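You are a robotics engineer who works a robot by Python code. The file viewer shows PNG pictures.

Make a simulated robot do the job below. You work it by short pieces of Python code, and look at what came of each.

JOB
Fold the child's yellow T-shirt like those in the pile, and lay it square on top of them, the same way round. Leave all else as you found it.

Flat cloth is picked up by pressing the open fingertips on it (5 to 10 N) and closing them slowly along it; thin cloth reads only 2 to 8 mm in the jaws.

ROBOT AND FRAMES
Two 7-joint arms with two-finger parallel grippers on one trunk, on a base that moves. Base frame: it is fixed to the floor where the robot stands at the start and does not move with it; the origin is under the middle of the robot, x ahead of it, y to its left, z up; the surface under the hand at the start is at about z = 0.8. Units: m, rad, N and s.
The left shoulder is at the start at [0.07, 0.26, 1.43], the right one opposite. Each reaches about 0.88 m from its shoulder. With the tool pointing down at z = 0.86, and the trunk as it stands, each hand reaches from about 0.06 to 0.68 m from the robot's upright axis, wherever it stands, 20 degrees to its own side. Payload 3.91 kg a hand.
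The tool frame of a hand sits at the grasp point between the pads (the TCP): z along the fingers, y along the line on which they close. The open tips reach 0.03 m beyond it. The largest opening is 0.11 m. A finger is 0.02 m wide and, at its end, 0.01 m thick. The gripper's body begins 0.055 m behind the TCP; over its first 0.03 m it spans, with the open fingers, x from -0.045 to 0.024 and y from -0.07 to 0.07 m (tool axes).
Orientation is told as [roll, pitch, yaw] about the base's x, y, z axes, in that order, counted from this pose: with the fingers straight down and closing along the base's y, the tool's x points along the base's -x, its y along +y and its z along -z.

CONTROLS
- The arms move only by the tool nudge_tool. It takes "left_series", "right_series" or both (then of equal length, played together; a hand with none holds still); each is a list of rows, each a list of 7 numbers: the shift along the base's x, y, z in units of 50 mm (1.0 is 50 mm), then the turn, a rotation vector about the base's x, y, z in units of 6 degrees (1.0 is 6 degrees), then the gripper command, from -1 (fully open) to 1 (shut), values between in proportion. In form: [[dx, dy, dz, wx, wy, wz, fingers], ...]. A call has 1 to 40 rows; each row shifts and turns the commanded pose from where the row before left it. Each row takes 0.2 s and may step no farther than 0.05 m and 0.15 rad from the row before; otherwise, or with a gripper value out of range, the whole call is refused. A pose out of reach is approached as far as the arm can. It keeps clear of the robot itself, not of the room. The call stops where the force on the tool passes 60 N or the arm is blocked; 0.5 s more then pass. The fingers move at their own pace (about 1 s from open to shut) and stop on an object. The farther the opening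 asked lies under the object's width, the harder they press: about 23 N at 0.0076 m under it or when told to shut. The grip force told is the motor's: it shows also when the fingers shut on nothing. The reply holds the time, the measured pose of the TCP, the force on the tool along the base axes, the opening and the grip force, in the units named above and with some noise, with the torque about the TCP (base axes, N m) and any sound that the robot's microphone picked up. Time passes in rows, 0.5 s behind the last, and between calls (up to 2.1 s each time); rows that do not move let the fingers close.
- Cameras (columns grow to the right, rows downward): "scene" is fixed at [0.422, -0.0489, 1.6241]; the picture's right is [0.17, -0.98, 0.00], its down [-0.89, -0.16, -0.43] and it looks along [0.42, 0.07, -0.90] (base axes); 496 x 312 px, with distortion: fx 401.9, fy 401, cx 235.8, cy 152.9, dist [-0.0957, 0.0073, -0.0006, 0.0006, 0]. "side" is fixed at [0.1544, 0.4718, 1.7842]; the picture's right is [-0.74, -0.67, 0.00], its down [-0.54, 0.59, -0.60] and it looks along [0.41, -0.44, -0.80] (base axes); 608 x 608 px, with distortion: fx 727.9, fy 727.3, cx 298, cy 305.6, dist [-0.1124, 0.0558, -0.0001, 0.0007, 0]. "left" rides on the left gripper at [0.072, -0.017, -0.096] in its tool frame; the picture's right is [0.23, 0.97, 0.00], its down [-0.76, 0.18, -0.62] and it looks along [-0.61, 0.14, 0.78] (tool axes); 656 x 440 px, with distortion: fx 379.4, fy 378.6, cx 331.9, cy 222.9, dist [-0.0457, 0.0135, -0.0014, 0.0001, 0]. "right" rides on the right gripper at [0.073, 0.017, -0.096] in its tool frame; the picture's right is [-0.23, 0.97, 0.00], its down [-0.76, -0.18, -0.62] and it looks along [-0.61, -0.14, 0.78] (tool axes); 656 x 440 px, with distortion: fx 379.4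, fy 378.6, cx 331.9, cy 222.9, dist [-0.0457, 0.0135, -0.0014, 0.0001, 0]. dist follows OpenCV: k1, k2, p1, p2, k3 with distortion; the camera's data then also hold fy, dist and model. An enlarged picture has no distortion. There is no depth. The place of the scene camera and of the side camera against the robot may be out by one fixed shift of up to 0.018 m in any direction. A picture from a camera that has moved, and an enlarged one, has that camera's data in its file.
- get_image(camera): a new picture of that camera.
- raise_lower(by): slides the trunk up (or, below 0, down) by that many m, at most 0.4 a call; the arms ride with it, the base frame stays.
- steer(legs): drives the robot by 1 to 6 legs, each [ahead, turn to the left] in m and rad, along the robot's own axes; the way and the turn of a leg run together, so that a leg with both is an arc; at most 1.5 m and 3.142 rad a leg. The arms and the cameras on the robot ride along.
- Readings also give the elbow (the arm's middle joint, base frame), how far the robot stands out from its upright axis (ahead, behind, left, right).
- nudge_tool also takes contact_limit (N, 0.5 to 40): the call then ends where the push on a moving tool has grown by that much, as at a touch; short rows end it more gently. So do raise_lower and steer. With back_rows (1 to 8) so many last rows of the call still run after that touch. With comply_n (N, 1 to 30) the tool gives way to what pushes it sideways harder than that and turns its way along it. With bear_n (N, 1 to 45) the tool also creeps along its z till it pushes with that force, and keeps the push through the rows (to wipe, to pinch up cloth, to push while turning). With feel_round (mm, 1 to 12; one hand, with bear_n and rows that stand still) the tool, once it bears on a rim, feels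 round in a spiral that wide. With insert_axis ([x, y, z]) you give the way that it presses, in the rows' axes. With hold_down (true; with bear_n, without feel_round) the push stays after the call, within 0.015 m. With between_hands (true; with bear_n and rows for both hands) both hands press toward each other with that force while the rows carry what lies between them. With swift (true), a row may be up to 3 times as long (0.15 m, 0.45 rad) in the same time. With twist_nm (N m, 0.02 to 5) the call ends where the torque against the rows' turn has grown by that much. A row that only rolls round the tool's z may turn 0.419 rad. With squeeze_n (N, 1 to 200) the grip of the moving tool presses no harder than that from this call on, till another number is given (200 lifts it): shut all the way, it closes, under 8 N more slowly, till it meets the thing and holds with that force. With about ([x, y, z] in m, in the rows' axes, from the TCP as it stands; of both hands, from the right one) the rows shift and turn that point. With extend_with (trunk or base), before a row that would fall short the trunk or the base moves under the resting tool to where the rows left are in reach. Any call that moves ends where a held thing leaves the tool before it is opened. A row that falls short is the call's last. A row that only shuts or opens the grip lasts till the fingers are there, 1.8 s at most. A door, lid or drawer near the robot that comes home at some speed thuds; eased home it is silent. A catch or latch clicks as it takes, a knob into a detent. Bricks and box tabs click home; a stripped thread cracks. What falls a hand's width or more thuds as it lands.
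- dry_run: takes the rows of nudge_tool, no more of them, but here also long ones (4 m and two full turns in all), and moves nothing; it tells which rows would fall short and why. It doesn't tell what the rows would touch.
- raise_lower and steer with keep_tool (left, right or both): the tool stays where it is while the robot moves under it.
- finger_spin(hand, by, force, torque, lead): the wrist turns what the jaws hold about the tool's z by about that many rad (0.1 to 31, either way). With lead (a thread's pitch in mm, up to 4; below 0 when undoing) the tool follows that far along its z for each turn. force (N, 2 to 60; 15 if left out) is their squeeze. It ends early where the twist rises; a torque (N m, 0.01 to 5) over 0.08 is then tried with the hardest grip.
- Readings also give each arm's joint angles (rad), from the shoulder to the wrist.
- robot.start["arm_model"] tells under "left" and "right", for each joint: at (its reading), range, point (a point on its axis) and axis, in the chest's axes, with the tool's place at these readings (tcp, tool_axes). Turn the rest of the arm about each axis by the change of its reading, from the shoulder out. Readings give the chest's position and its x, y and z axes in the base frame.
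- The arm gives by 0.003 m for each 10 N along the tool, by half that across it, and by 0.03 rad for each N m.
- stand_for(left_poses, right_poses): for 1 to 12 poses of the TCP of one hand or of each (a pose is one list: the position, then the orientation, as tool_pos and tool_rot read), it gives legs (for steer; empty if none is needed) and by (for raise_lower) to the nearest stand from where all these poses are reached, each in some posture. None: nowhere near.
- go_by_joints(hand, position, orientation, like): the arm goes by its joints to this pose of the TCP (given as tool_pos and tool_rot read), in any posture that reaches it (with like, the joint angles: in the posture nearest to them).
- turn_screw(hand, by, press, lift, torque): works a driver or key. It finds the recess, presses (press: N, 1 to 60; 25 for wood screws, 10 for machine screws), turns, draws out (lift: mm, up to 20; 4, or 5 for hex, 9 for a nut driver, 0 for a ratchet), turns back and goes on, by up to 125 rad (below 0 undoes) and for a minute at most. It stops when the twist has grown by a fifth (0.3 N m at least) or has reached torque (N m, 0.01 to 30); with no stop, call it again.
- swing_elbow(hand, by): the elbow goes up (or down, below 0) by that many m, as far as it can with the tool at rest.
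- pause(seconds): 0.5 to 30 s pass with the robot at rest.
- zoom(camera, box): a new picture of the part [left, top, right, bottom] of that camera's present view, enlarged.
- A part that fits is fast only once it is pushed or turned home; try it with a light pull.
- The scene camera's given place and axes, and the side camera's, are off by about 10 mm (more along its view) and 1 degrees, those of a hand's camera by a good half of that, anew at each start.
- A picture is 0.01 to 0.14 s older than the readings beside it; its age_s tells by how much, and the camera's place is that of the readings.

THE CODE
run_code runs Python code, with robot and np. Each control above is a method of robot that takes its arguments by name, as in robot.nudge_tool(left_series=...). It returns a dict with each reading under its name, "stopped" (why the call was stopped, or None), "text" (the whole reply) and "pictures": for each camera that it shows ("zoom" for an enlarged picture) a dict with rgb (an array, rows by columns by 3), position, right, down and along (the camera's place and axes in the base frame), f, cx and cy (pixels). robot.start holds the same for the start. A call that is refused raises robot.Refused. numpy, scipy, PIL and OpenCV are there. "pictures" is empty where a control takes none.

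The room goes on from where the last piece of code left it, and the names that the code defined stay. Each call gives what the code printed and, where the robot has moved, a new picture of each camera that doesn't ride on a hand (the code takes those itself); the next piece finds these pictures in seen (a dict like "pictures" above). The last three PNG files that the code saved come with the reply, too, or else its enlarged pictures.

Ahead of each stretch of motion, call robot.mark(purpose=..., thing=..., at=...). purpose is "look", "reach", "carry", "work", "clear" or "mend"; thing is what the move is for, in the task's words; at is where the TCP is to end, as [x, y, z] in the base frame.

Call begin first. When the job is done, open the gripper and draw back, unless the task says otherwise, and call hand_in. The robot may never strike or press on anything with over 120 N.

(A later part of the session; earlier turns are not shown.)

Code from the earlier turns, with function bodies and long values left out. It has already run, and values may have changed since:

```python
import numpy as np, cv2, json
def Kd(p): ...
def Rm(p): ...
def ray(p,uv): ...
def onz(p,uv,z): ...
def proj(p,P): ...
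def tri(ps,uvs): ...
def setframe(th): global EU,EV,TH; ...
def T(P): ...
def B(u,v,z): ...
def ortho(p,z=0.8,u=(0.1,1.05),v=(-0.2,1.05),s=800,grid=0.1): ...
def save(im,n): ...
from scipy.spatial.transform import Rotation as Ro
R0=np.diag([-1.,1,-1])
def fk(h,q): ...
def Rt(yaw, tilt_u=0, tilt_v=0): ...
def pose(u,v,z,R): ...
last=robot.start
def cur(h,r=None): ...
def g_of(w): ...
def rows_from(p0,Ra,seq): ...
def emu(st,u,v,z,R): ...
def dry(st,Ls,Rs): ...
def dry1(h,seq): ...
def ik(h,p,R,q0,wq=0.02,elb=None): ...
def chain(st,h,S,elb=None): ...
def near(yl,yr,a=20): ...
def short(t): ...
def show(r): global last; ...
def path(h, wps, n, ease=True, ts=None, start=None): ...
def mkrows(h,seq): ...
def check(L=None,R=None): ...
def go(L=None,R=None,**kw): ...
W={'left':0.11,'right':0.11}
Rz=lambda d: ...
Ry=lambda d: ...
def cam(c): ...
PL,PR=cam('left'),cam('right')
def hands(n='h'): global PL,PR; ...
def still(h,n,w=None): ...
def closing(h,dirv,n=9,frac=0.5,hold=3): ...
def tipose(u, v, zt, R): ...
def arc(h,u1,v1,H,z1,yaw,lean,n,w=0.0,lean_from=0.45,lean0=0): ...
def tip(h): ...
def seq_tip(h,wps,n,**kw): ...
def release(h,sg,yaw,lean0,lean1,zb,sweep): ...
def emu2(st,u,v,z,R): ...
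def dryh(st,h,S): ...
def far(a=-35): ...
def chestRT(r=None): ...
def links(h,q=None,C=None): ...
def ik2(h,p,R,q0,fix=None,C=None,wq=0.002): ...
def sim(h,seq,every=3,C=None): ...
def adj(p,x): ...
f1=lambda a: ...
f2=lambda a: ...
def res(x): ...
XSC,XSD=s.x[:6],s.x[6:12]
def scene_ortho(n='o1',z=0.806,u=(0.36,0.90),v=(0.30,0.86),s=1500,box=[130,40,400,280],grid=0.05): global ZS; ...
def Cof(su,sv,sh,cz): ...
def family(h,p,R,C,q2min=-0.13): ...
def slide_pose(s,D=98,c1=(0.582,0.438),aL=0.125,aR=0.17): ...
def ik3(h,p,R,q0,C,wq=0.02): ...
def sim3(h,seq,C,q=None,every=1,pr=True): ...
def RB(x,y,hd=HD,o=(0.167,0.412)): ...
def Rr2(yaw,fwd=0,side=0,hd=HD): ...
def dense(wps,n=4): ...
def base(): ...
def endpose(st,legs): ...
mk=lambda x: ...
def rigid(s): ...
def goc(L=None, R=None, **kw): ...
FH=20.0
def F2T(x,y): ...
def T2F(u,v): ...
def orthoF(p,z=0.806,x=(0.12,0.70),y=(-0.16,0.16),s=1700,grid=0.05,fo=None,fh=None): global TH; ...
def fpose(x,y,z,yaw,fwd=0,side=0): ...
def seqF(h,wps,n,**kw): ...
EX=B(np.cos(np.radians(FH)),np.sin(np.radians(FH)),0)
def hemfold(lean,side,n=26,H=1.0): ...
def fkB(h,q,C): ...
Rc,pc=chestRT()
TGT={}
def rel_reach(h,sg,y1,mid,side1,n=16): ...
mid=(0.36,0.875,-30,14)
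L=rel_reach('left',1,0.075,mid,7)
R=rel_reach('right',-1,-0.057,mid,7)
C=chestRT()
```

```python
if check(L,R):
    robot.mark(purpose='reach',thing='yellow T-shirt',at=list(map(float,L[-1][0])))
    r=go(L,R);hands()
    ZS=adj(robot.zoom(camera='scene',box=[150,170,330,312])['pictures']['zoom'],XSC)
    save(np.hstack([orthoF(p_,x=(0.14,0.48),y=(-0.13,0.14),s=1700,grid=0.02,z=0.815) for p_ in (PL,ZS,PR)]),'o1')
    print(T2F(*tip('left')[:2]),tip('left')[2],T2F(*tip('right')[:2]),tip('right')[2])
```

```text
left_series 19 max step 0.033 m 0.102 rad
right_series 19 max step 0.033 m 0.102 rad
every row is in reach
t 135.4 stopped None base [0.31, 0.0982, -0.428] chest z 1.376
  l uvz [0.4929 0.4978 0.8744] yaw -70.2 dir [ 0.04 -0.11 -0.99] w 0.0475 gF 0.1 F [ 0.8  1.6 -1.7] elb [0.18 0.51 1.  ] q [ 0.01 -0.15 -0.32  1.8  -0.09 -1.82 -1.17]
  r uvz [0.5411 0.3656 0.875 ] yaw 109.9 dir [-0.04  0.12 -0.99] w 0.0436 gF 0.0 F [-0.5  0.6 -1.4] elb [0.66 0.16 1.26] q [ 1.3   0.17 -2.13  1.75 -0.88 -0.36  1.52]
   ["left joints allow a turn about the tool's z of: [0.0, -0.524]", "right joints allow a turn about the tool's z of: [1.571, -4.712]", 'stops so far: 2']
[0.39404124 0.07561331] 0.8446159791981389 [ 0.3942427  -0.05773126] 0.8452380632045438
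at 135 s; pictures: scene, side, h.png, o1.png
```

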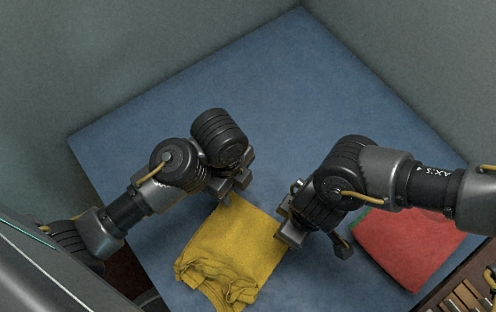

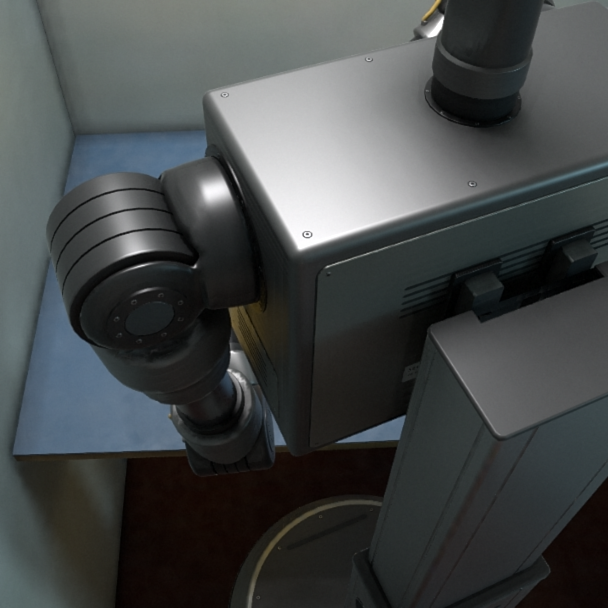

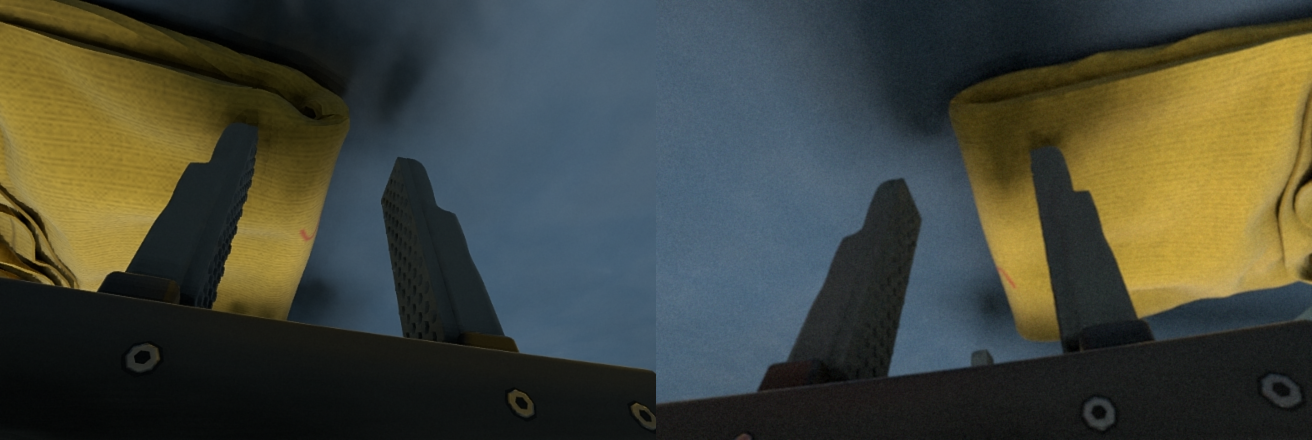

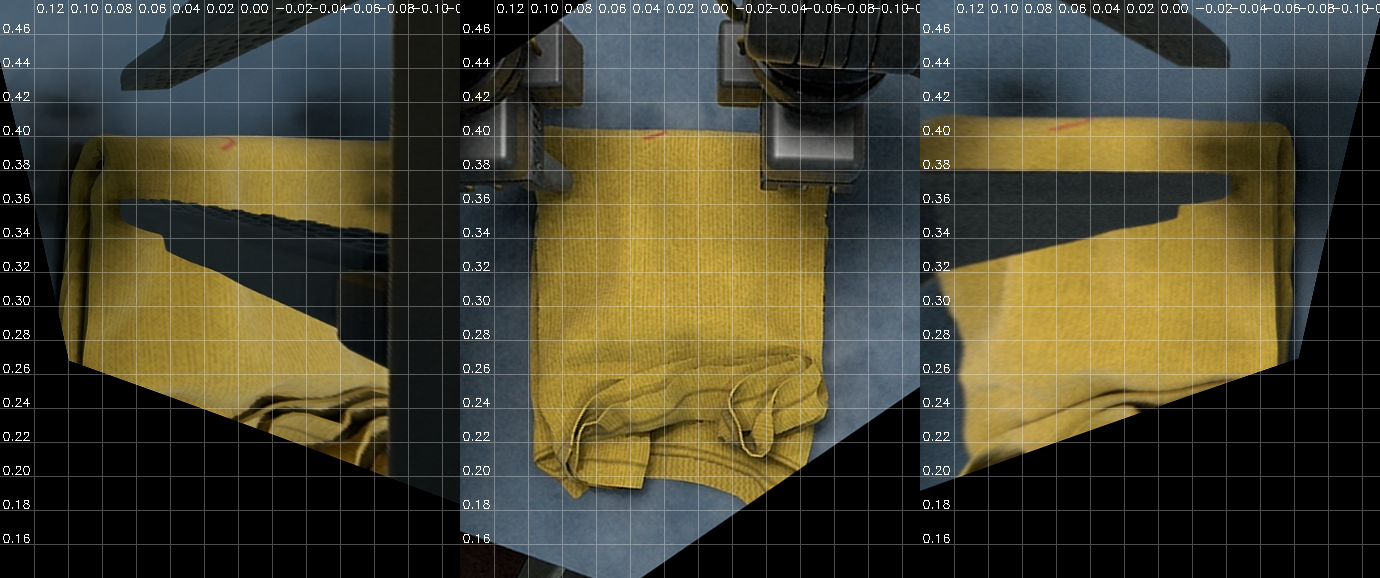

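```python
C=chestRT();p,R_=cur('left');q=np.array(last['left_joint angles'])
for q3 in np.arange(-0.2,-1.3,-0.12):
    q,e=ik2('left',p,R_,q,fix=(2,q3),C=C);print(np.round(q,2),round(e,3),np.round(links('left',q,C)[1][3],3))
def descend(h,sg,y,fwd):
    return seqF(h,[(0.389,y,0.809,-90*sg,fwd,7*sg,0.044)],4)
for fwd in (0,5,8):
    L=descend('left',1,0.075,fwd);R=descend('right',-1,-0.057,fwd)
    L+=seqF('left',[(0.372,0.075,0.809,-90,fwd,7,0.0)],3,start=L[-1]);R+=seqF('right',[(0.372,-0.057,0.809,90,fwd,-7,0.0)],3,start=R[-1])
    print(fwd);sim('left',L,4);sim('right',R,4);check(L,R)
ZZ=robot.zoom(camera='left',box=[250,190,350,270])['pictures']['zoom'];save(ZZ['rgb'],'z0')
```

```text
[ 0.   -0.21 -0.2   1.8  -0.35 -1.83 -1.04] 0.0 [0.184 0.489 1.007]
[ 0.01 -0.15 -0.32  1.8  -0.09 -1.82 -1.17] 0.0 [0.179 0.508 1.004]
[ 0.04 -0.09 -0.44  1.8   0.17 -1.82 -1.3 ] 0.0 [0.18  0.528 1.002]
[ 0.08 -0.04 -0.56  1.79  0.43 -1.83 -1.44] 0.0 [0.186 0.548 1.002]
[ 0.13  0.01 -0.68  1.77  0.69 -1.85 -1.57] 0.0 [0.197 0.567 1.004]
[ 0.19  0.05 -0.8   1.75  0.94 -1.88 -1.69] 0.0 [0.211 0.585 1.007]
[ 0.25  0.08 -0.92  1.72  1.16 -1.92 -1.8 ] 0.0 [0.228 0.602 1.014]
[ 0.32  0.11 -1.04  1.69  1.37 -1.97 -1.89] 0.0 [0.247 0.618 1.022]
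[ 0.38  0.13 -1.15  1.68  1.47 -2.01 -1.88] 0.044 [0.26  0.631 1.029]
[ 0.42  0.15 -1.24  1.7   1.47 -2.01 -1.79] 0.141 [0.267 0.642 1.034]
0
   l 4 [-0.01 -0.13 -0.32  1.71 -0.09 -1.71 -1.17] e0.000 elb [0.17 0.51 1.  ]
   l 7 [-0.05 -0.12 -0.34  1.76 -0.09 -1.72 -1.15] e0.000 elb [0.15 0.51 1.  ]
   r 4 [ 1.23  0.15 -2.16  1.65 -0.82 -0.37  1.45] e0.000 elb [0.65 0.16 1.23]
   r 7 [ 1.22  0.15 -2.16  1.7  -0.83 -0.41  1.48] e0.000 elb [0.64 0.16 1.23]
left_series 7 max step 0.011 m 0.002 rad
right_series 7 max step 0.011 m 0.002 rad
every row is in reach
5
   l 4 [ 0.03 -0.17 -0.27  1.66 -0.08 -1.79 -1.21] e0.000 elb [0.19 0.5  1.01]
   l 7 [-0.01 -0.16 -0.29  1.71 -0.08 -1.79 -1.2 ] e0.000 elb [0.17 0.5  1.  ]
   r 4 [ 1.24  0.15 -2.14  1.59 -0.84 -0.24  1.41] e0.000 elb [0.65 0.17 1.24]
   r 7 [ 1.23  0.15 -2.15  1.64 -0.84 -0.28  1.45] e0.000 elb [0.65 0.16 1.23]
left_series 7 max step 0.011 m 0.028 rad
right_series 7 max step 0.011 m 0.028 rad
every row is in reach
8
   l 4 [ 0.06 -0.19 -0.24  1.62 -0.08 -1.83 -1.23] e0.000 elb [0.2  0.5  1.01]
   l 7 [ 0.01 -0.18 -0.26  1.67 -0.08 -1.83 -1.22] e0.000 elb [0.18 0.5  1.01]
   r 4 [ 1.24  0.14 -2.14  1.55 -0.85 -0.16  1.4 ] e0.000 elb [0.65 0.17 1.24]
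   r 7 [ 1.23  0.15 -2.14  1.6  -0.85 -0.2   1.43] e0.000 elb [0.64 0.16 1.23]
left_series 7 max step 0.011 m 0.044 rad
right_series 7 max step 0.011 m 0.044 rad
every row is in reach
at 135 s; pictures: scene, side, z0.png
```

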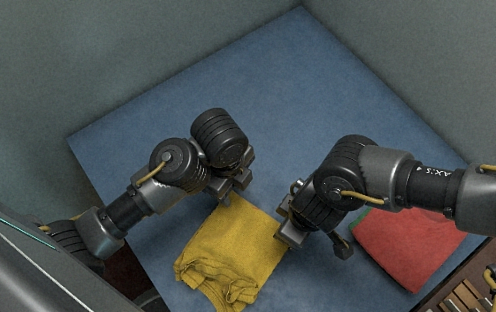

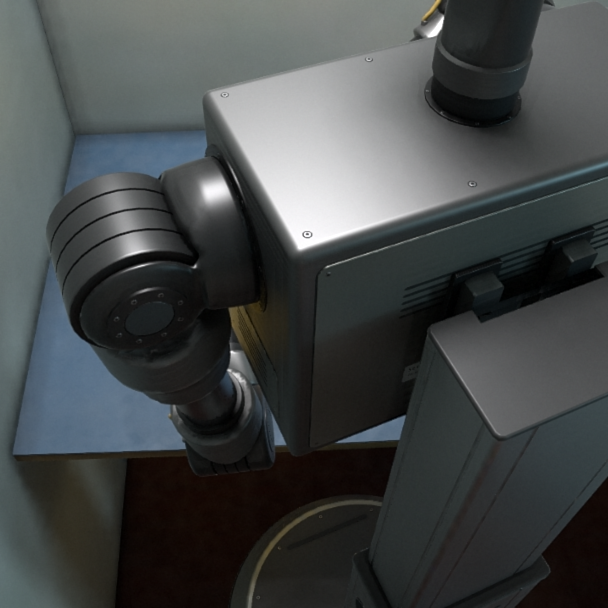

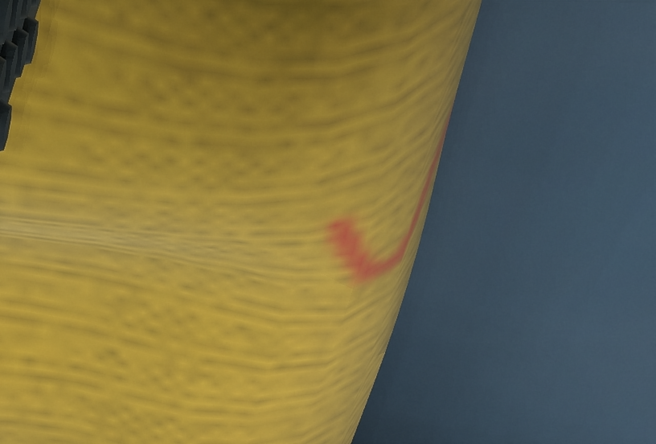

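```python
L=seqF('left',[(0.389,0.075,0.813,-90,5,6,0.044)],5);R=seqF('right',[(0.388,-0.057,0.813,90,5,-6,0.044)],5)
if check(L,R):
    robot.mark(purpose='reach',thing='yellow T-shirt',at=list(map(float,fpose(0.389,0.075,0.808,-90,5,6)[0])))
    r=go(L,R)
    r=go(still('left',4),still('right',4),bear_n=6)
    hands();print(T2F(*tip('left')[:2]),tip('left')[2],T2F(*tip('right')[:2]),tip('right')[2])
```

```text
left_series 5 max step 0.008 m 0.024 rad
right_series 5 max step 0.008 m 0.024 rad
every row is in reach
t 137.0 stopped None base [0.31, 0.0982, -0.428] chest z 1.3759
  l uvz [0.4912 0.4955 0.8434] yaw -69.2 dir [-0.04 -0.13 -0.99] w 0.0445 gF 0.1 F [ 0.4  1.3 -0.9] elb [0.19 0.51 1.  ] q [ 0.04 -0.15 -0.33  1.67 -0.01 -1.8  -1.22]
  r uvz [0.5368 0.3657 0.8429] yaw 109.4 dir [-0.12  0.06 -0.99] w 0.0436 gF 0.1 F [-0.6  0.6 -0.7] elb [0.64 0.17 1.24] q [ 1.24  0.13 -2.13  1.6  -0.88 -0.24  1.44]
   ["left joints allow a turn about the tool's z of: [0.0, -0.698]", "right joints allow a turn about the tool's z of: [1.745, -4.538]", 'stops so far: 2']
t 138.1 stopped None base [0.31, 0.0982, -0.428] chest z 1.376
  l uvz [0.4906 0.495  0.8355] yaw -69.2 dir [-0.04 -0.13 -0.99] w 0.0445 gF 0.2 F [1.  1.4 3.3] elb [0.19 0.51 1.  ] q [ 0.04 -0.15 -0.32  1.65 -0.01 -1.78 -1.22]
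  r uvz [0.5368 0.3664 0.8371] yaw 109.4 dir [-0.12  0.06 -0.99] w 0.0438 gF 0.9 F [-0.  -0.6  2.7] elb [0.64 0.17 1.23] q [ 1.23  0.13 -2.14  1.57 -0.87 -0.24  1.43]
   ["left joints allow a turn about the tool's z of: [0.0, -0.698]", "right joints allow a turn about the tool's z of: [1.745, -4.538]", 'stops so far: 2']
[0.38831001 0.07409301] 0.8057818087744543 [ 0.38763449 -0.05634337] 0.807367478453819
at 138 s; pictures: scene, side, h.png
```

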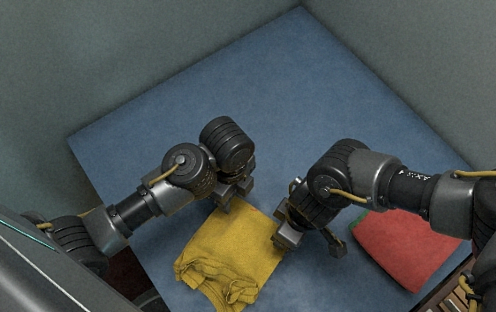

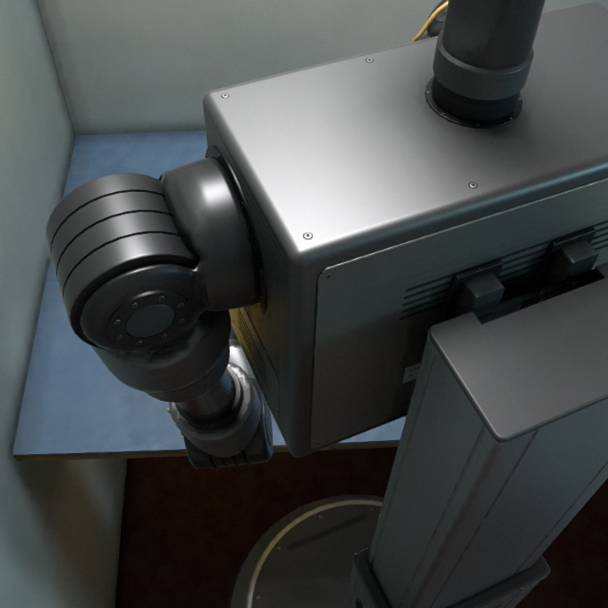

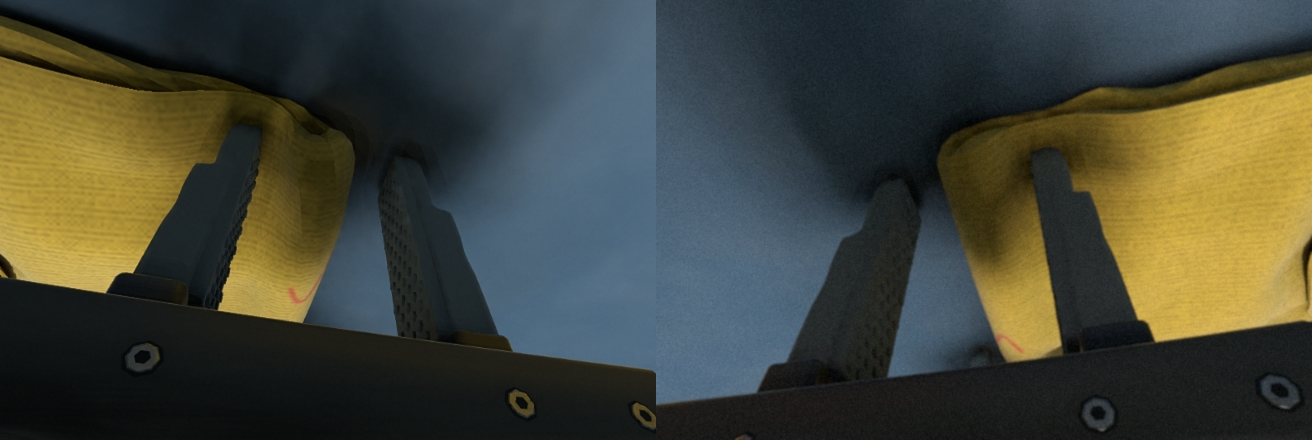

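```python
def closing2(h,dirv,wend,n=9,hold=2):
    p,R=cur(h);w0=W[h];out=[]
    for i in range(1,n+1):
        w=w0*(1-i/n);out.append((p+dirv*0.5*min(w0-w,w0-wend),R,w))
    return out+[out[-1]]*hold
robot.mark(purpose='work',thing='yellow T-shirt',at=list(map(float,fpose(0.372,0.075,0.807,-90,5,6)[0])))
r=go(still('left',2)+closing2('left',-EX,0.013),still('right',2)+closing2('right',-EX,0.013),bear_n=6);hands()
a2=robot.zoom(camera='left',box=[220,60,430,200])['pictures']['zoom']['rgb'];a1=robot.zoom(camera='right',box=[210,80,420,220])['pictures']['zoom']['rgb']
save((255*(np.hstack([a2,a1])/255.)**0.6).astype(np.uint8),'z0')
ZS=adj(robot.zoom(camera='scene',box=[150,170,330,312])['pictures']['zoom'],XSC);save(orthoF(ZS,x=(0.14,0.48),y=(-0.13,0.14),s=2200,grid=0.02,z=0.815),'o1')
print(T2F(*tip('left')[:2]),tip('left')[2],T2F(*tip('right')[:2]),tip('right')[2])
```

```text
t 141.3 stopped None base [0.31, 0.0982, -0.428] chest z 1.3759
  l uvz [0.477  0.4892 0.8368] yaw -69.3 dir [-0.04 -0.13 -0.99] w 0.0083 gF 14.7 F [2.3 1.  6.2] elb [0.18 0.51 1.  ] q [ 0.   -0.15 -0.34  1.69 -0.01 -1.78 -1.22]
  r uvz [0.5218 0.3614 0.8388] yaw 109.4 dir [-0.12  0.07 -0.99] w 0.0087 gF 16.5 F [0.1 0.8 6.7] elb [0.64 0.17 1.23] q [ 1.22  0.14 -2.13  1.63 -0.87 -0.28  1.45]
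   ["left joints allow a turn about the tool's z of: [0.175, -0.698]", "right joints allow a turn about the tool's z of: [1.745, -4.538]", 'stops so far: 2']
[0.37353466 0.07314429] 0.8071007158992793 [ 0.37182657 -0.05567207] 0.8090864524045562
at 141 s; pictures: scene, side, h.png, z0.png, o1.png
```

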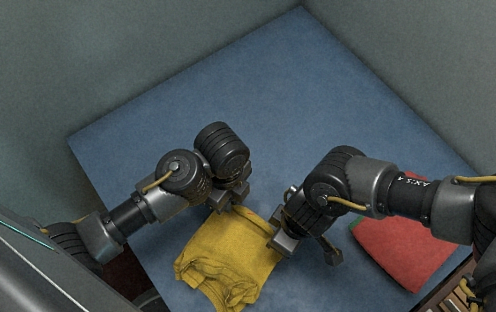

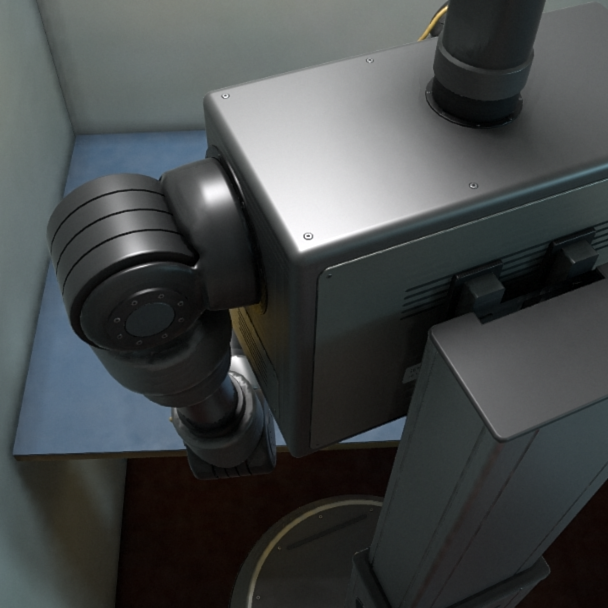

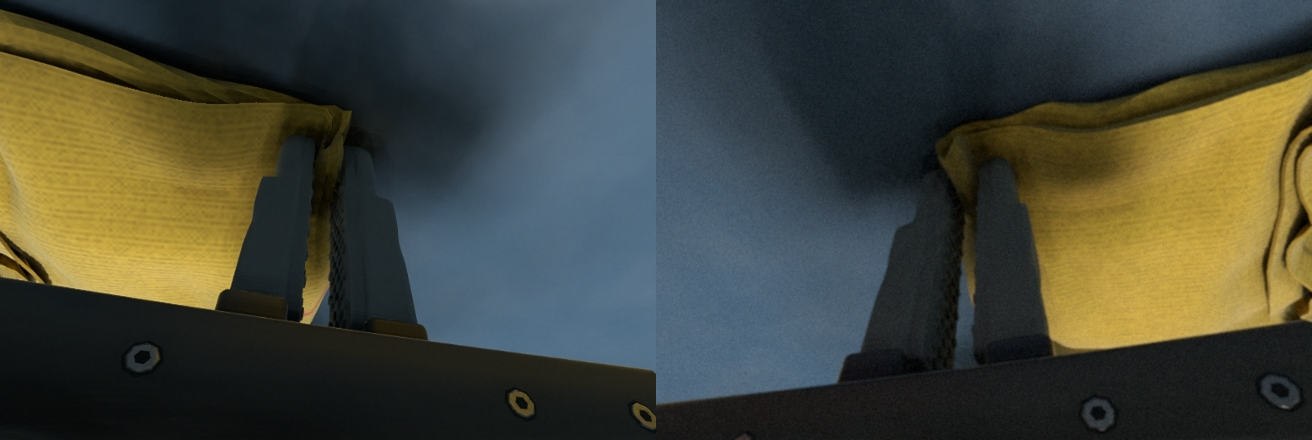

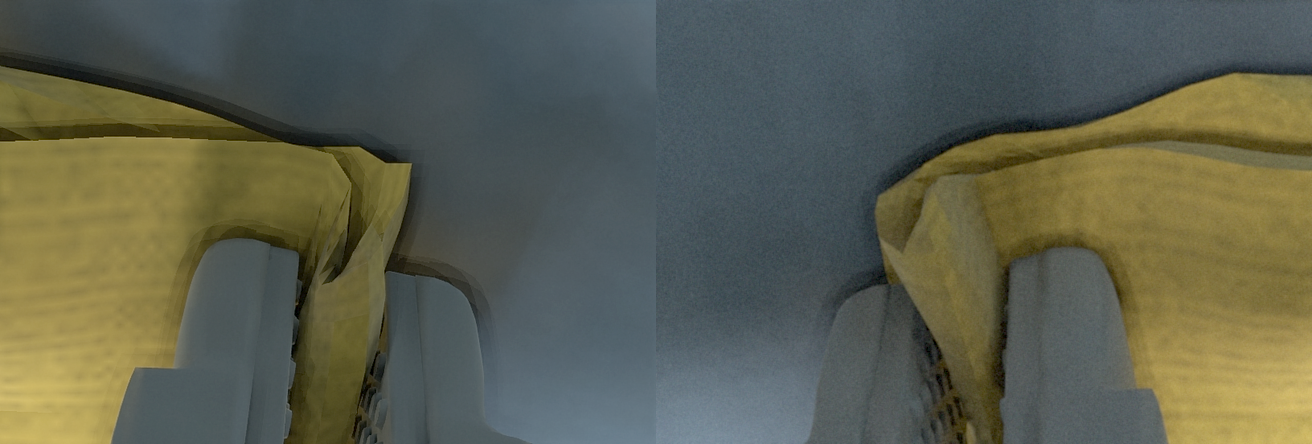

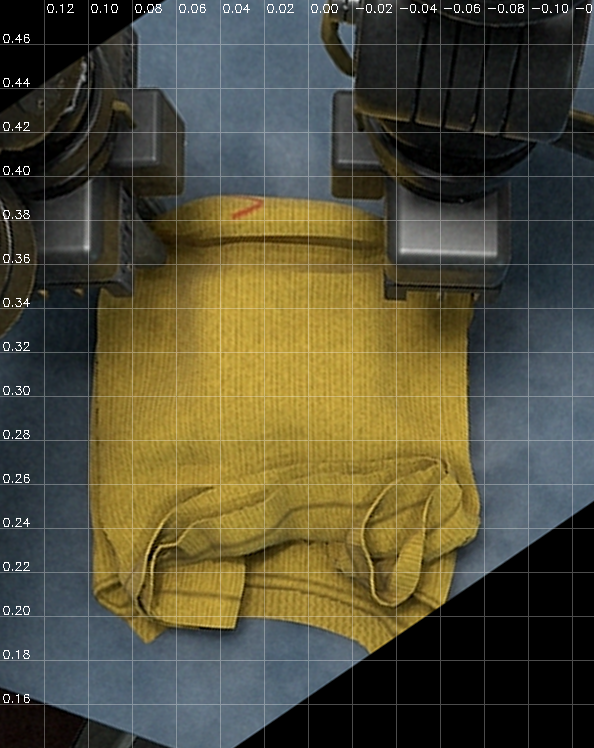

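```python
PO=np.array([0.646,0.210]);PH=6.7;HEAD2=-10.0
def ppose(X,Y,z,yaw,fwd=0,side=0): return tipose(*RB(X,Y,PH,PO),z,Rr2(yaw,fwd,side,PH))
def T2P(u,v):
    a=np.radians(PH);d=np.array([u,v])-PO;return np.array([d[0]*np.cos(a)+d[1]*np.sin(a),-d[0]*np.sin(a)+d[1]*np.cos(a)])
bs=base();turn=HEAD2-bs[2]
def preimage(p,R):
    Q=Rz(-turn);o=B(bs[0],bs[1],0);return o+Q.apply(p-o),Q*R
HS=0.0645
def liftpath(lean,side,X=0.20,zt=1.055,n=26):
    out=[]
    for h,sg in (('left',1),('right',-1)):
        x0,y0=T2F(*tip(h)[:2]);p1,R1=preimage(*ppose(X,sg*HS,zt,-90*sg,lean,side*sg))
        t1=T(p1-R1.apply([0,0,0.03]));out.append((h,sg,x0,y0,T2F(*t1[:2])))
    c0=np.array([(out[0][2]+out[1][2])/2,(out[0][3]+out[1][3])/2]);c1=(out[0][4]+out[1][4])/2;dA=PH-turn-FH
    res_=[]
    for h,sg,x0,y0,_ in out:
        w=[]
        for k,z,l,ka in ((0.04,0.845,0.25,0.0),(0.25,0.92,0.75,0.15),(0.6,1.005,1,0.55),(1.0,zt,1,1.0)):
            c=c0+(c1-c0)*k;a=np.radians(dA*ka);xy=c+sg*HS*np.array([-np.sin(a),np.cos(a)])
            w.append((*tipose(*F2T(*xy),z,Rr2(-90*sg,5+(lean-5)*l,sg*(6+(side-6)*l),FH+dA*ka)),0.0))
        res_.append(path(h,w,n,ts=[0.12,0.37,0.69,1.0]))
    return res_
def laypath(lean,side,start=None,X0=0.20,n=22,lend=-48,Xe=0.03,ze=0.857,dY=0.0):
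    out=[]
    for h,sg in (('left',1),('right',-1)):
        w=[(*ppose(X,sg*HS+dY,z,-90*sg,lean+(lend-lean)*k,side*sg),0.0) for X,z,k in ((X0-0.012,1.02,0.1),(X0-0.07,0.968,0.45),(0.075,0.912,0.8),(Xe,ze,1.0))]
        out.append(path(h,w,n,start=start and start[h]))
    return out
for lean,side in ((-30,12),(-35,10),(-25,14)):
    L,R=liftpath(lean,side);print(lean,side);sim('left',L,5);sim('right',R,5);check(L,R)
    st={h:(*ppose(0.2,sg*HS,1.055,-90*sg,lean,side*sg),0.0) for h,sg in (('left',1),('right',-1))}
    L2,R2=laypath(lean,side,st,n=12)
    L2=[(*preimage(p,R_),w) for p,R_,w in L2];R2=[(*preimage(p,R_),w) for p,R_,w in R2]
    check(L+L2,R+R2)
```

```text
-30 12
   l 5 [-0.03 -0.09 -0.39  1.88 -0.02 -1.76 -1.17] e0.000 elb [0.16 0.52 1.  ]
   l 10 [ 0.02 -0.03 -0.41  2.03 -0.03 -1.67 -1.13] e0.000 elb [0.17 0.55 1.  ]
   l 15 [ 0.21 -0.04 -0.38  2.01 -0.02 -1.71 -1.09] e0.000 elb [0.23 0.57 1.01]
   l 20 [ 0.42 -0.06 -0.32  1.85 -0.   -1.71 -1.07] e0.000 elb [0.3  0.59 1.04]
   l 25 [ 0.58 -0.07 -0.28  1.65  0.02 -1.67 -1.06] e0.000 elb [0.35 0.61 1.08]
   l 26 [ 0.6  -0.07 -0.28  1.62  0.02 -1.66 -1.05] e0.000 elb [0.36 0.61 1.08]
   r 5 [ 1.29  0.16 -2.12  1.82 -0.9  -0.49  1.56] e0.000 elb [0.65 0.16 1.26]
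   r 10 [ 1.41  0.18 -2.1   1.93 -0.9  -0.69  1.56] e0.000 elb [0.67 0.16 1.3 ]
   r 15 [ 1.55  0.22 -2.04  1.84 -0.81 -0.58  1.31] e0.000 elb [0.68 0.15 1.35]
   r 20 [ 1.62  0.2  -2.01  1.55 -0.71 -0.31  1.02] e0.000 elb [0.67 0.16 1.38]
   r 25 [ 1.63  0.11 -2.02  1.21 -0.67 -0.04  0.83] e0.000 elb [0.66 0.19 1.39]
   r 26 [ 1.63  0.09 -2.03  1.15 -0.67 -0.01  0.81] e0.000 elb [0.66 0.2  1.39]
left_series 26 max step 0.021 m 0.059 rad
right_series 26 max step 0.023 m 0.060 rad
every row is in reach
left_series 38 max step 0.030 m 0.059 rad
right_series 38 max step 0.030 m 0.060 rad
every row is in reach
-35 10
   l 5 [-0.03 -0.07 -0.42  1.89 -0.03 -1.74 -1.14] e0.000 elb [0.15 0.53 1.  ]
   l 10 [ 0.05  0.07 -0.53  2.04 -0.04 -1.62 -0.98] e0.000 elb [0.16 0.58 1.  ]
   l 15 [ 0.24  0.09 -0.53  2.03 -0.04 -1.65 -0.9 ] e0.000 elb [0.22 0.62 1.01]
   l 20 [ 0.43  0.05 -0.46  1.87 -0.02 -1.65 -0.91] e0.000 elb [0.29 0.63 1.04]
   l 25 [ 0.58  0.01 -0.41  1.68 -0.01 -1.62 -0.91] e0.000 elb [0.34 0.63 1.07]
   l 26 [ 0.6   0.01 -0.41  1.65 -0.01 -1.61 -0.91] e0.000 elb [0.35 0.63 1.08]
   r 5 [ 1.29  0.15 -2.13  1.83 -0.91 -0.53  1.58] e0.000 elb [0.65 0.17 1.26]
   r 10 [ 1.41  0.14 -2.13  1.95 -0.95 -0.78  1.63] e0.000 elb [0.66 0.18 1.3 ]
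   r 15 [ 1.55  0.19 -2.07  1.87 -0.83 -0.7   1.36] e0.000 elb [0.67 0.16 1.35]
   r 20 [ 1.62  0.19 -2.04  1.61 -0.68 -0.45  1.05] e0.000 elb [0.67 0.16 1.38]
   r 25 [ 1.64  0.12 -2.04  1.3  -0.63 -0.19  0.86] e0.000 elb [0.67 0.18 1.39]
   r 26 [ 1.63  0.11 -2.05  1.25 -0.62 -0.15  0.84] e0.000 elb [0.66 0.19 1.39]
left_series 26 max step 0.021 m 0.067 rad
right_series 26 max step 0.023 m 0.068 rad
every row is in reach
left_series 38 max step 0.030 m 0.067 rad
right_series 38 max step 0.030 m 0.068 rad
every row is in reach
-25 14
   l 5 [-0.03 -0.12 -0.36  1.87 -0.02 -1.78 -1.21] e0.000 elb [0.16 0.51 1.  ]
   l 10 [ 0.02 -0.12 -0.32  2.01 -0.02 -1.73 -1.24] e0.000 elb [0.18 0.52 1.  ]
   l 15 [ 0.21 -0.13 -0.26  1.99 -0.   -1.77 -1.23] e0.000 elb [0.25 0.54 1.02]
   l 20 [ 0.43 -0.14 -0.21  1.81  0.03 -1.77 -1.19] e0.000 elb [0.32 0.57 1.05]
   l 25 [ 0.6  -0.13 -0.18  1.61  0.05 -1.72 -1.17] e0.000 elb [0.36 0.59 1.08]
   l 26 [ 0.62 -0.13 -0.17  1.57  0.05 -1.71 -1.17] e0.000 elb [0.37 0.59 1.09]
   r 5 [ 1.29  0.17 -2.12  1.81 -0.89 -0.46  1.53] e0.000 elb [0.65 0.16 1.26]
   r 10 [ 1.42  0.21 -2.09  1.91 -0.87 -0.6   1.5 ] e0.000 elb [0.67 0.15 1.3 ]
   r 15 [ 1.55  0.25 -2.02  1.8  -0.8  -0.45  1.27] e0.000 elb [0.68 0.14 1.36]
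   r 20 [ 1.62  0.2  -1.99  1.48 -0.74 -0.17  1.  ] e0.000 elb [0.67 0.16 1.38]
   r 25 [ 1.63  0.08 -2.02  1.1  -0.71  0.11  0.81] e0.000 elb [0.66 0.2  1.39]
   r 26 [ 1.63  0.05 -2.03  1.04 -0.71  0.15  0.79] e0.000 elb [0.66 0.21 1.39]
left_series 26 max step 0.021 m 0.052 rad
right_series 26 max step 0.024 m 0.053 rad
every row is in reach
left_series 38 max step 0.030 m 0.052 rad
right_series 38 max step 0.030 m 0.053 rad
every row is in reach
at 141 s; pictures: scene, side
```

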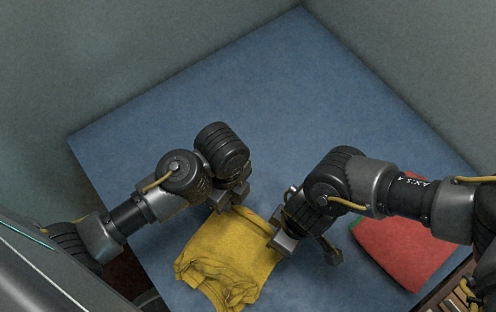

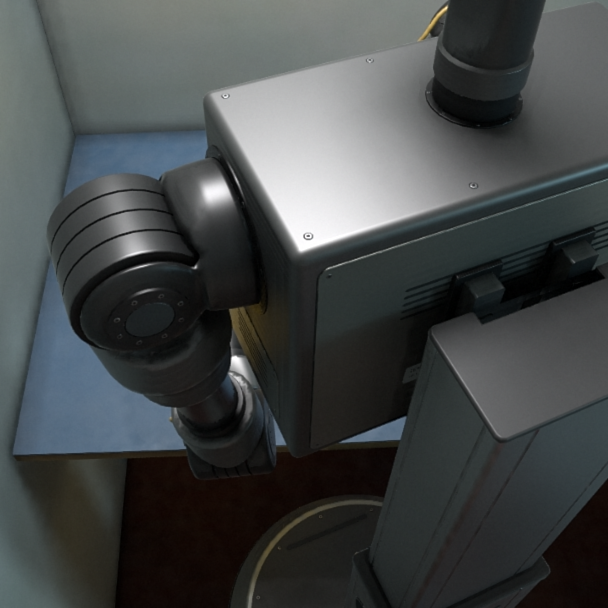

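```python
L,R=liftpath(-32,12,X=0.205,zt=1.06)
if check(L,R):
    robot.mark(purpose='carry',thing='yellow T-shirt',at=list(map(float,ppose(0.03,HS,0.857,-90,-48,12)[0])))
    r=go(L,R);hands()
    ZZ=robot.zoom(camera='scene',box=[170,20,400,200])['pictures']['zoom'];save(cv2.resize(ZZ['rgb'],None,fx=2,fy=2,interpolation=cv2.INTER_CUBIC),'z0')
    print(tip('left'),tip('right'))
```

```text
left_series 26 max step 0.021 m 0.063 rad
right_series 26 max step 0.024 m 0.063 rad
every row is in reach
t 147.1 stopped None base [0.31, 0.0982, -0.428] chest z 1.3754
  l uvz [0.7246 0.644  1.0816] yaw -59.2 dir [ 0.54  0.15 -0.83] w 0.0075 gF 13.3 F [ 1.6 -0.1 -3.4] elb [0.36 0.61 1.08] q [ 0.6  -0.05 -0.29  1.63 -0.02 -1.64 -1.02]
  r uvz [0.8106 0.5308 1.082 ] yaw 133.4 dir [ 0.29  0.47 -0.83] w 0.0075 gF 13.2 F [-1.5  2.2 -2.1] elb [0.66 0.2  1.38] q [ 1.63  0.1  -2.01  1.17 -0.66 -0.06  0.8 ]
   ["left joints allow a turn about the tool's z of: [2.967, -5.061]", "right joints allow a turn about the tool's z of: [4.189, -4.189]", 'stops so far: 2']
[0.74080492 0.64838608 1.05670336] [0.81933978 0.54499159 1.05707226]
at 148 s; pictures: scene, side, h.png, z0.png
```

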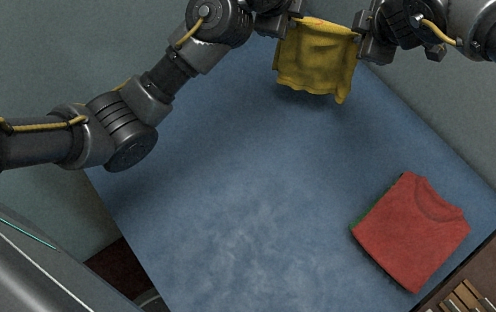

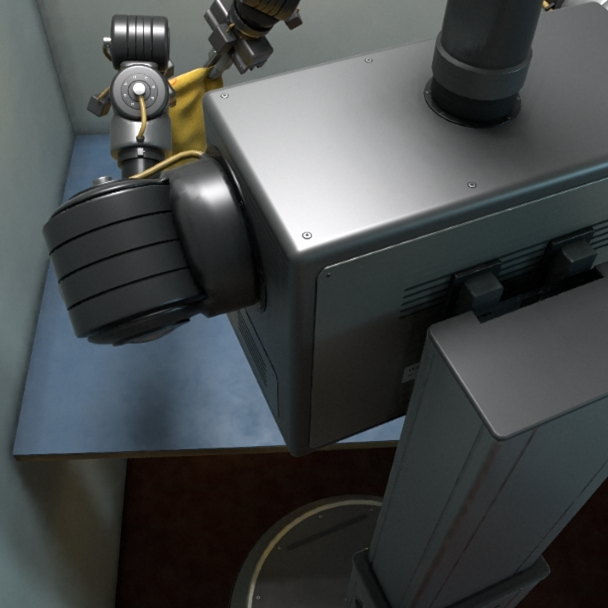

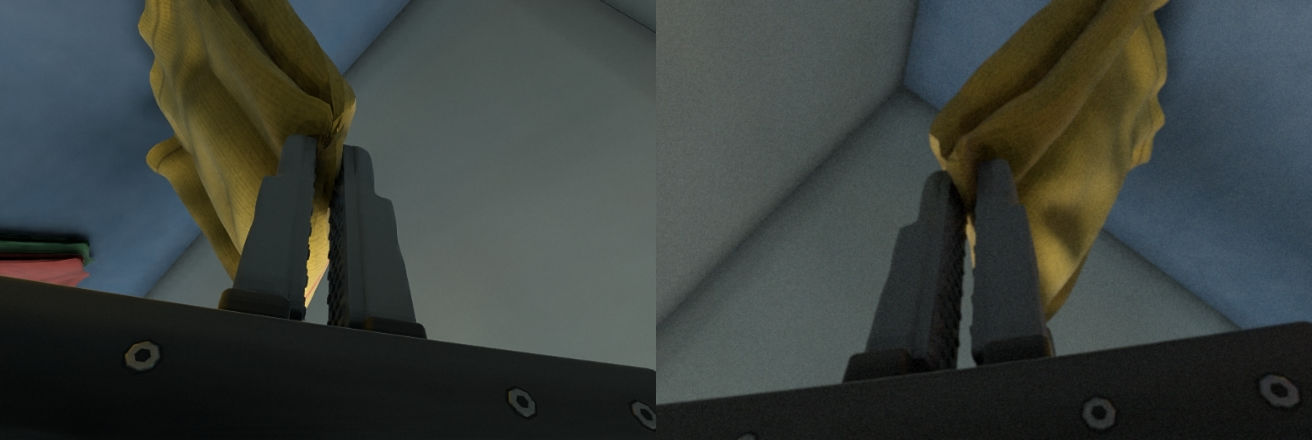

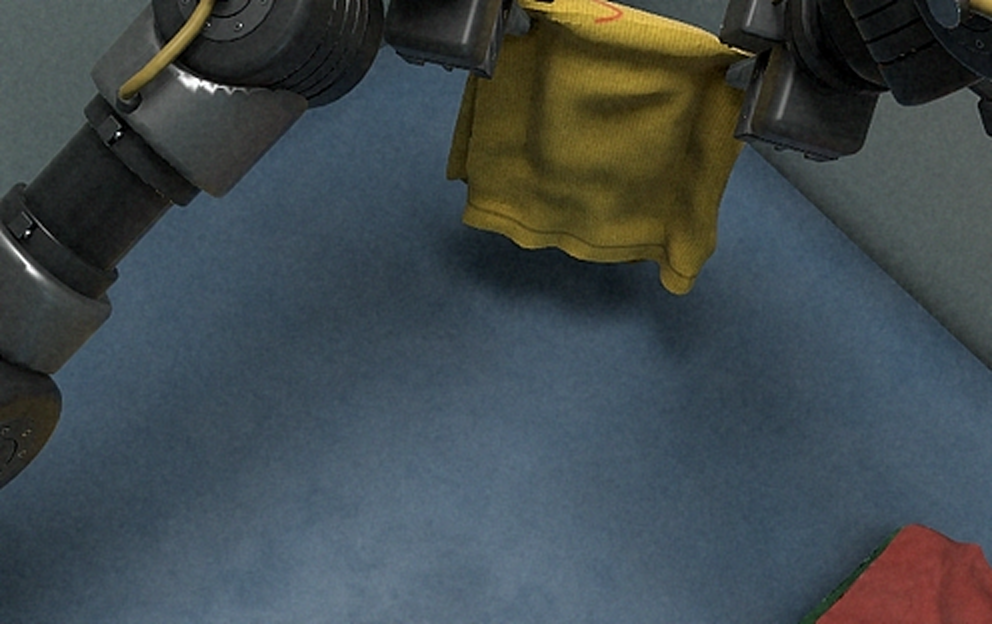

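```python
ZA=adj(ZZ,XSC);a,b=B(*tip('left')),B(*tip('right'));n_=np.cross(b-a,[0,0,1.]);n_/=np.linalg.norm(n_)
lows=[]
for px in ((466,222),(580,260),(680,294),(450,178)):
    d=ray(ZA,[f1(px)])[0];o=ZA['position'];X=o+d*((a-o)@n_)/(d@n_);print(np.round(T(X),3));lows.append(X[2])
if min(lows[:2])>0.848:
    r=show(robot.steer(legs=[[0.0,float(np.radians(turn))]]));print(base())
    hands();print(T2P(*tip('left')[:2]),tip('left')[2],T2P(*tip('right')[:2]),tip('right')[2])
```

```text
[0.734 0.657 0.853]
[0.784 0.591 0.843]
[0.828 0.534 0.833]
[0.725 0.669 0.896]
at 148 s; pictures: none, as the robot has not moved
```

```python
X,e=tri([ZA,PL],[f1((680,294)),(147,159)]);print(np.round(T(X),3),e)
X,e=tri([ZA,PR],[f1((466,222)),(1150-656,160)]);print(np.round(T(X),3),e)
a2=robot.zoom(camera='left',box=[90,0,390,220])['pictures']['zoom']['rgb'];a1=robot.zoom(camera='right',box=[250,0,550,220])['pictures']['zoom']['rgb']
save((255*(np.hstack([a2,a1])/255.)**0.6).astype(np.uint8),'z0')
ZZ2=robot.zoom(camera='side',box=[140,40,260,180])['pictures']['zoom'];save(ZZ2['rgb'],'z1')
```

```text
[0.789 0.514 0.889] [array([-1.9,  1.9]), array([3.7, 2.4])]
[0.715 0.637 0.889] [array([0.2, 1.1]), array([-1.5,  1. ])]
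at 148 s; pictures: z0.png, z1.png
```

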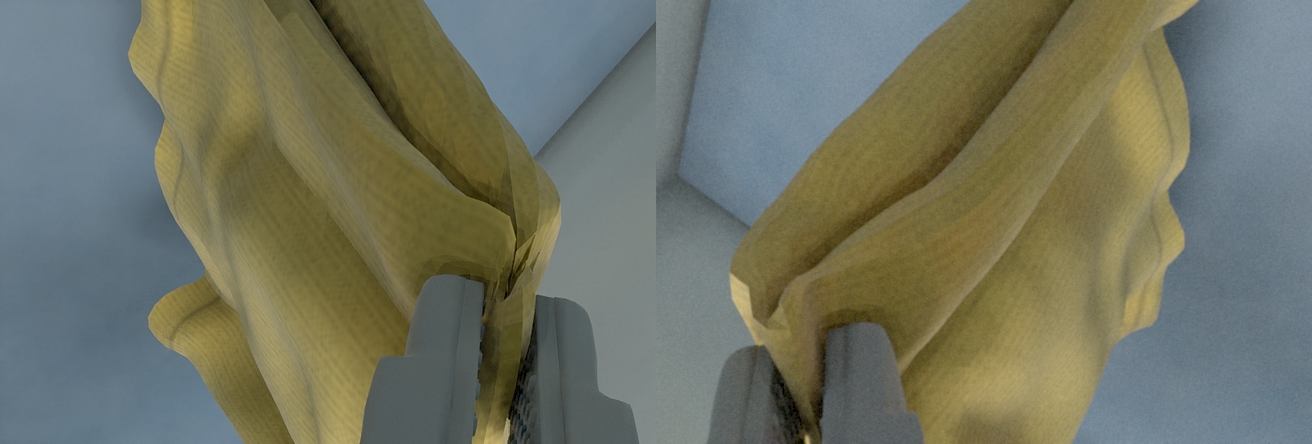

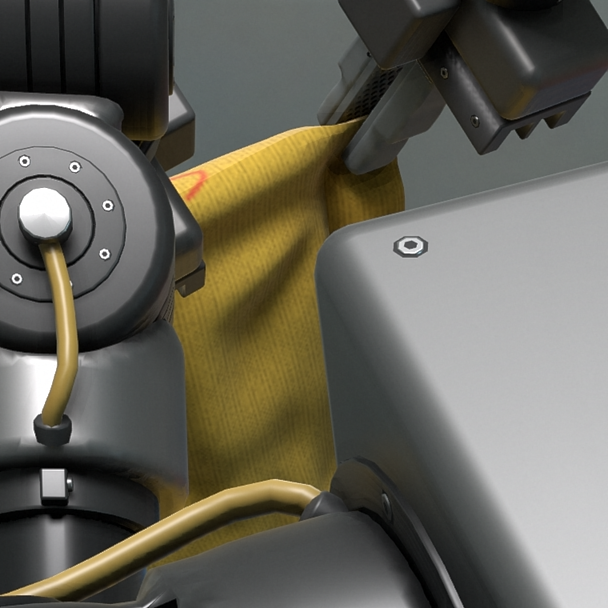

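```python
r=show(robot.steer(legs=[[0.0,float(np.radians(turn))]]));print(base())
hands();print(T2P(*tip('left')[:2]),tip('left')[2],T2P(*tip('right')[:2]),tip('right')[2])
def laypath(n=30,Xe=0.035,ze=0.858,dY=0.0,lend=-48,side=8):
    out=[]
    for h,sg in (('left',1),('right',-1)):
        w=[(*ppose(X,sg*(HS+0.001)+dY,z,-90*sg,-32+(lend+32)*k,s_*sg),0.0) for X,z,k,s_ in ((0.238,1.025,0,10),(0.228,1.000,0,side),(0.18,0.986,0.15,side),(0.125,0.950,0.45,side),(0.072,0.903,0.8,side),(Xe,ze,1.0,side))]
        out.append(path(h,w,n))
    return out
L,R=laypath();sim('left',L,5);sim('right',R,5);check(L,R)
```

```text
t 150.7 stopped None base [0.3116, 0.0993, -0.954] chest z 1.3754
  l uvz [0.8246 0.3062 1.0819] yaw -89.2 dir [ 0.54 -0.14 -0.83] w 0.0075 gF 13.4 F [ 1.3 -0.9 -3.3] elb [0.49 0.47 1.08] q [ 0.6  -0.05 -0.3   1.63 -0.02 -1.64 -1.01]
  r uvz [0.8426 0.1649 1.0818] yaw 103.3 dir [ 0.49  0.26 -0.83] w 0.0074 gF 13.2 F [-0.6  2.7 -2.4] elb [ 0.55 -0.05  1.38] q [ 1.63  0.1  -2.01  1.17 -0.66 -0.06  0.8 ]
   ['stops so far: 2']
(np.float64(0.15011876964590404), np.float64(0.2905501763895524), np.float64(-9.660173655480534))
[0.20414082 0.0686982 ] 1.0569854382403896 [ 0.20554307 -0.06159344] 1.0568954017983527
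   l 5 [ 0.64 -0.04 -0.3   1.46 -0.01 -1.52 -1.01] e0.000 elb [0.5  0.47 1.09]
   l 10 [ 0.58  0.02 -0.45  1.48  0.05 -1.48 -0.93] e0.000 elb [0.49 0.49 1.07]
   l 15 [ 0.5   0.16 -0.75  1.68  0.17 -1.47 -0.75] e0.000 elb [0.47 0.54 1.06]
   l 20 [ 0.59  0.33 -1.25  1.74  0.4  -1.42 -0.49] e0.000 elb [0.49 0.59 1.08]
   l 25 [ 0.76  0.33 -1.74  1.7   0.65 -1.42 -0.28] e0.000 elb [0.52 0.58 1.11]
   l 30 [ 0.81  0.27 -1.97  1.63  0.79 -1.42 -0.19] e0.000 elb [0.53 0.56 1.11]
   r 5 [ 1.56 -0.   -2.05  0.92 -0.63  0.04  0.73] e0.000 elb [ 0.55 -0.01  1.36]
   r 10 [ 1.52  0.03 -2.07  1.06 -0.6  -0.13  0.77] e0.000 elb [ 0.55 -0.03  1.34]
   r 15 [ 1.49  0.17 -2.1   1.42 -0.5  -0.43  0.82] e0.000 elb [ 0.54 -0.08  1.33]
   r 20 [ 1.4   0.24 -2.2   1.59 -0.29 -0.69  0.73] e0.000 elb [ 0.52 -0.1   1.29]
   r 25 [ 1.31  0.25 -2.32  1.64 -0.01 -0.83  0.59] e0.000 elb [ 0.51 -0.11  1.26]
   r 30 [ 1.25  0.23 -2.42  1.62  0.19 -0.88  0.49] e0.000 elb [ 0.51 -0.1   1.24]
left_series 30 max step 0.015 m 0.018 rad
right_series 30 max step 0.015 m 0.018 rad
every row is in reach
at 152 s; pictures: scene, side, h.png
```

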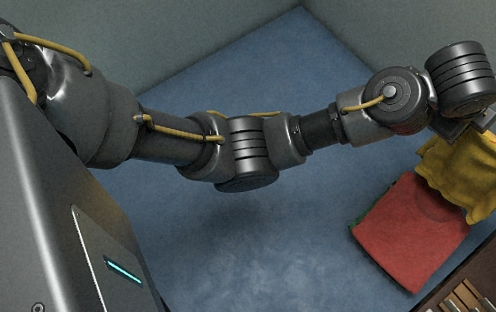

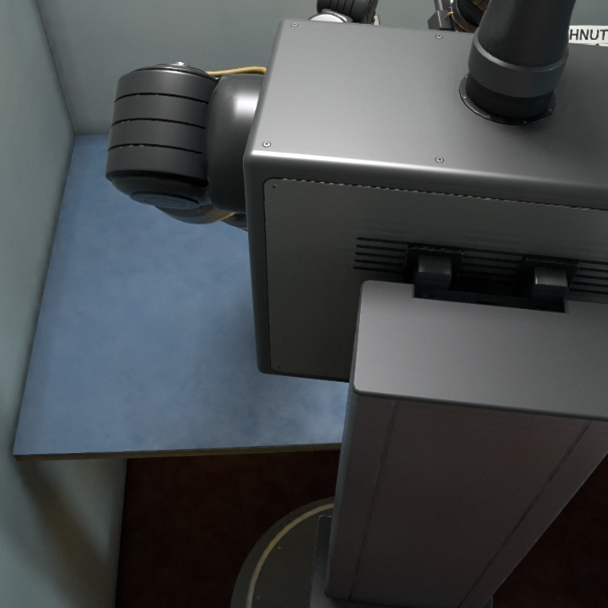

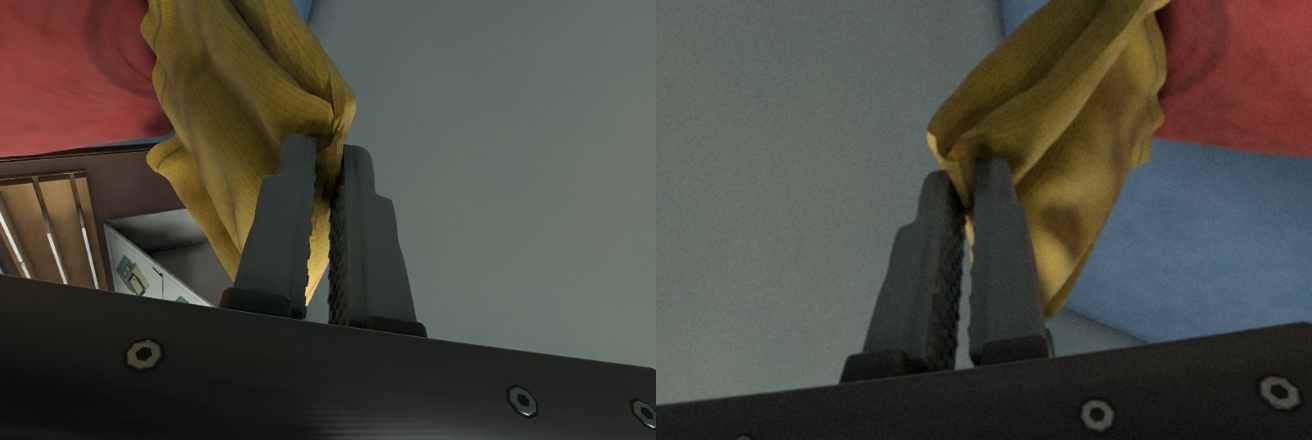

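```python
CMD={'left':cur('left'),'right':cur('right')}
robot.mark(purpose='carry',thing='yellow T-shirt',at=list(map(float,L[-1][0])))
r=goc(L[:17],R[:17]);hands()
ZZ=robot.zoom(camera='scene',box=[330,130,496,305])['pictures']['zoom'];save(cv2.resize(ZZ['rgb'],None,fx=2,fy=2,interpolation=cv2.INTER_CUBIC),'z0')
print(T2P(*tip('left')[:2]),tip('left')[2],T2P(*tip('right')[:2]),tip('right')[2])
```

```text
t 155.7 stopped None base [0.3116, 0.0993, -0.954] chest z 1.3764
  l uvz [0.7445 0.2924 0.9739] yaw -88.3 dir [ 0.63 -0.07 -0.77] w 0.0075 gF 12.7 F [ 1.6 -0.6 -3.3] elb [0.47 0.57 1.06] q [ 0.5   0.24 -0.91  1.72  0.22 -1.44 -0.63]
  r uvz [0.7597 0.154  0.9731] yaw 101.5 dir [ 0.6   0.21 -0.77] w 0.0074 gF 12.9 F [-0.1  2.4 -1.7] elb [ 0.53 -0.09  1.32] q [ 1.45  0.2  -2.13  1.5  -0.44 -0.55  0.8 ]
   ["left joints allow a turn about the tool's z of: [4.887, -2.443]", "right joints allow a turn about the tool's z of: [4.189, -4.014]", 'stops so far: 2']
[0.12606186 0.06608237] 0.9507565111817963 [ 0.12513026 -0.06474953] 0.9500267209919416
at 156 s; pictures: scene, side, h.png, z0.png
```

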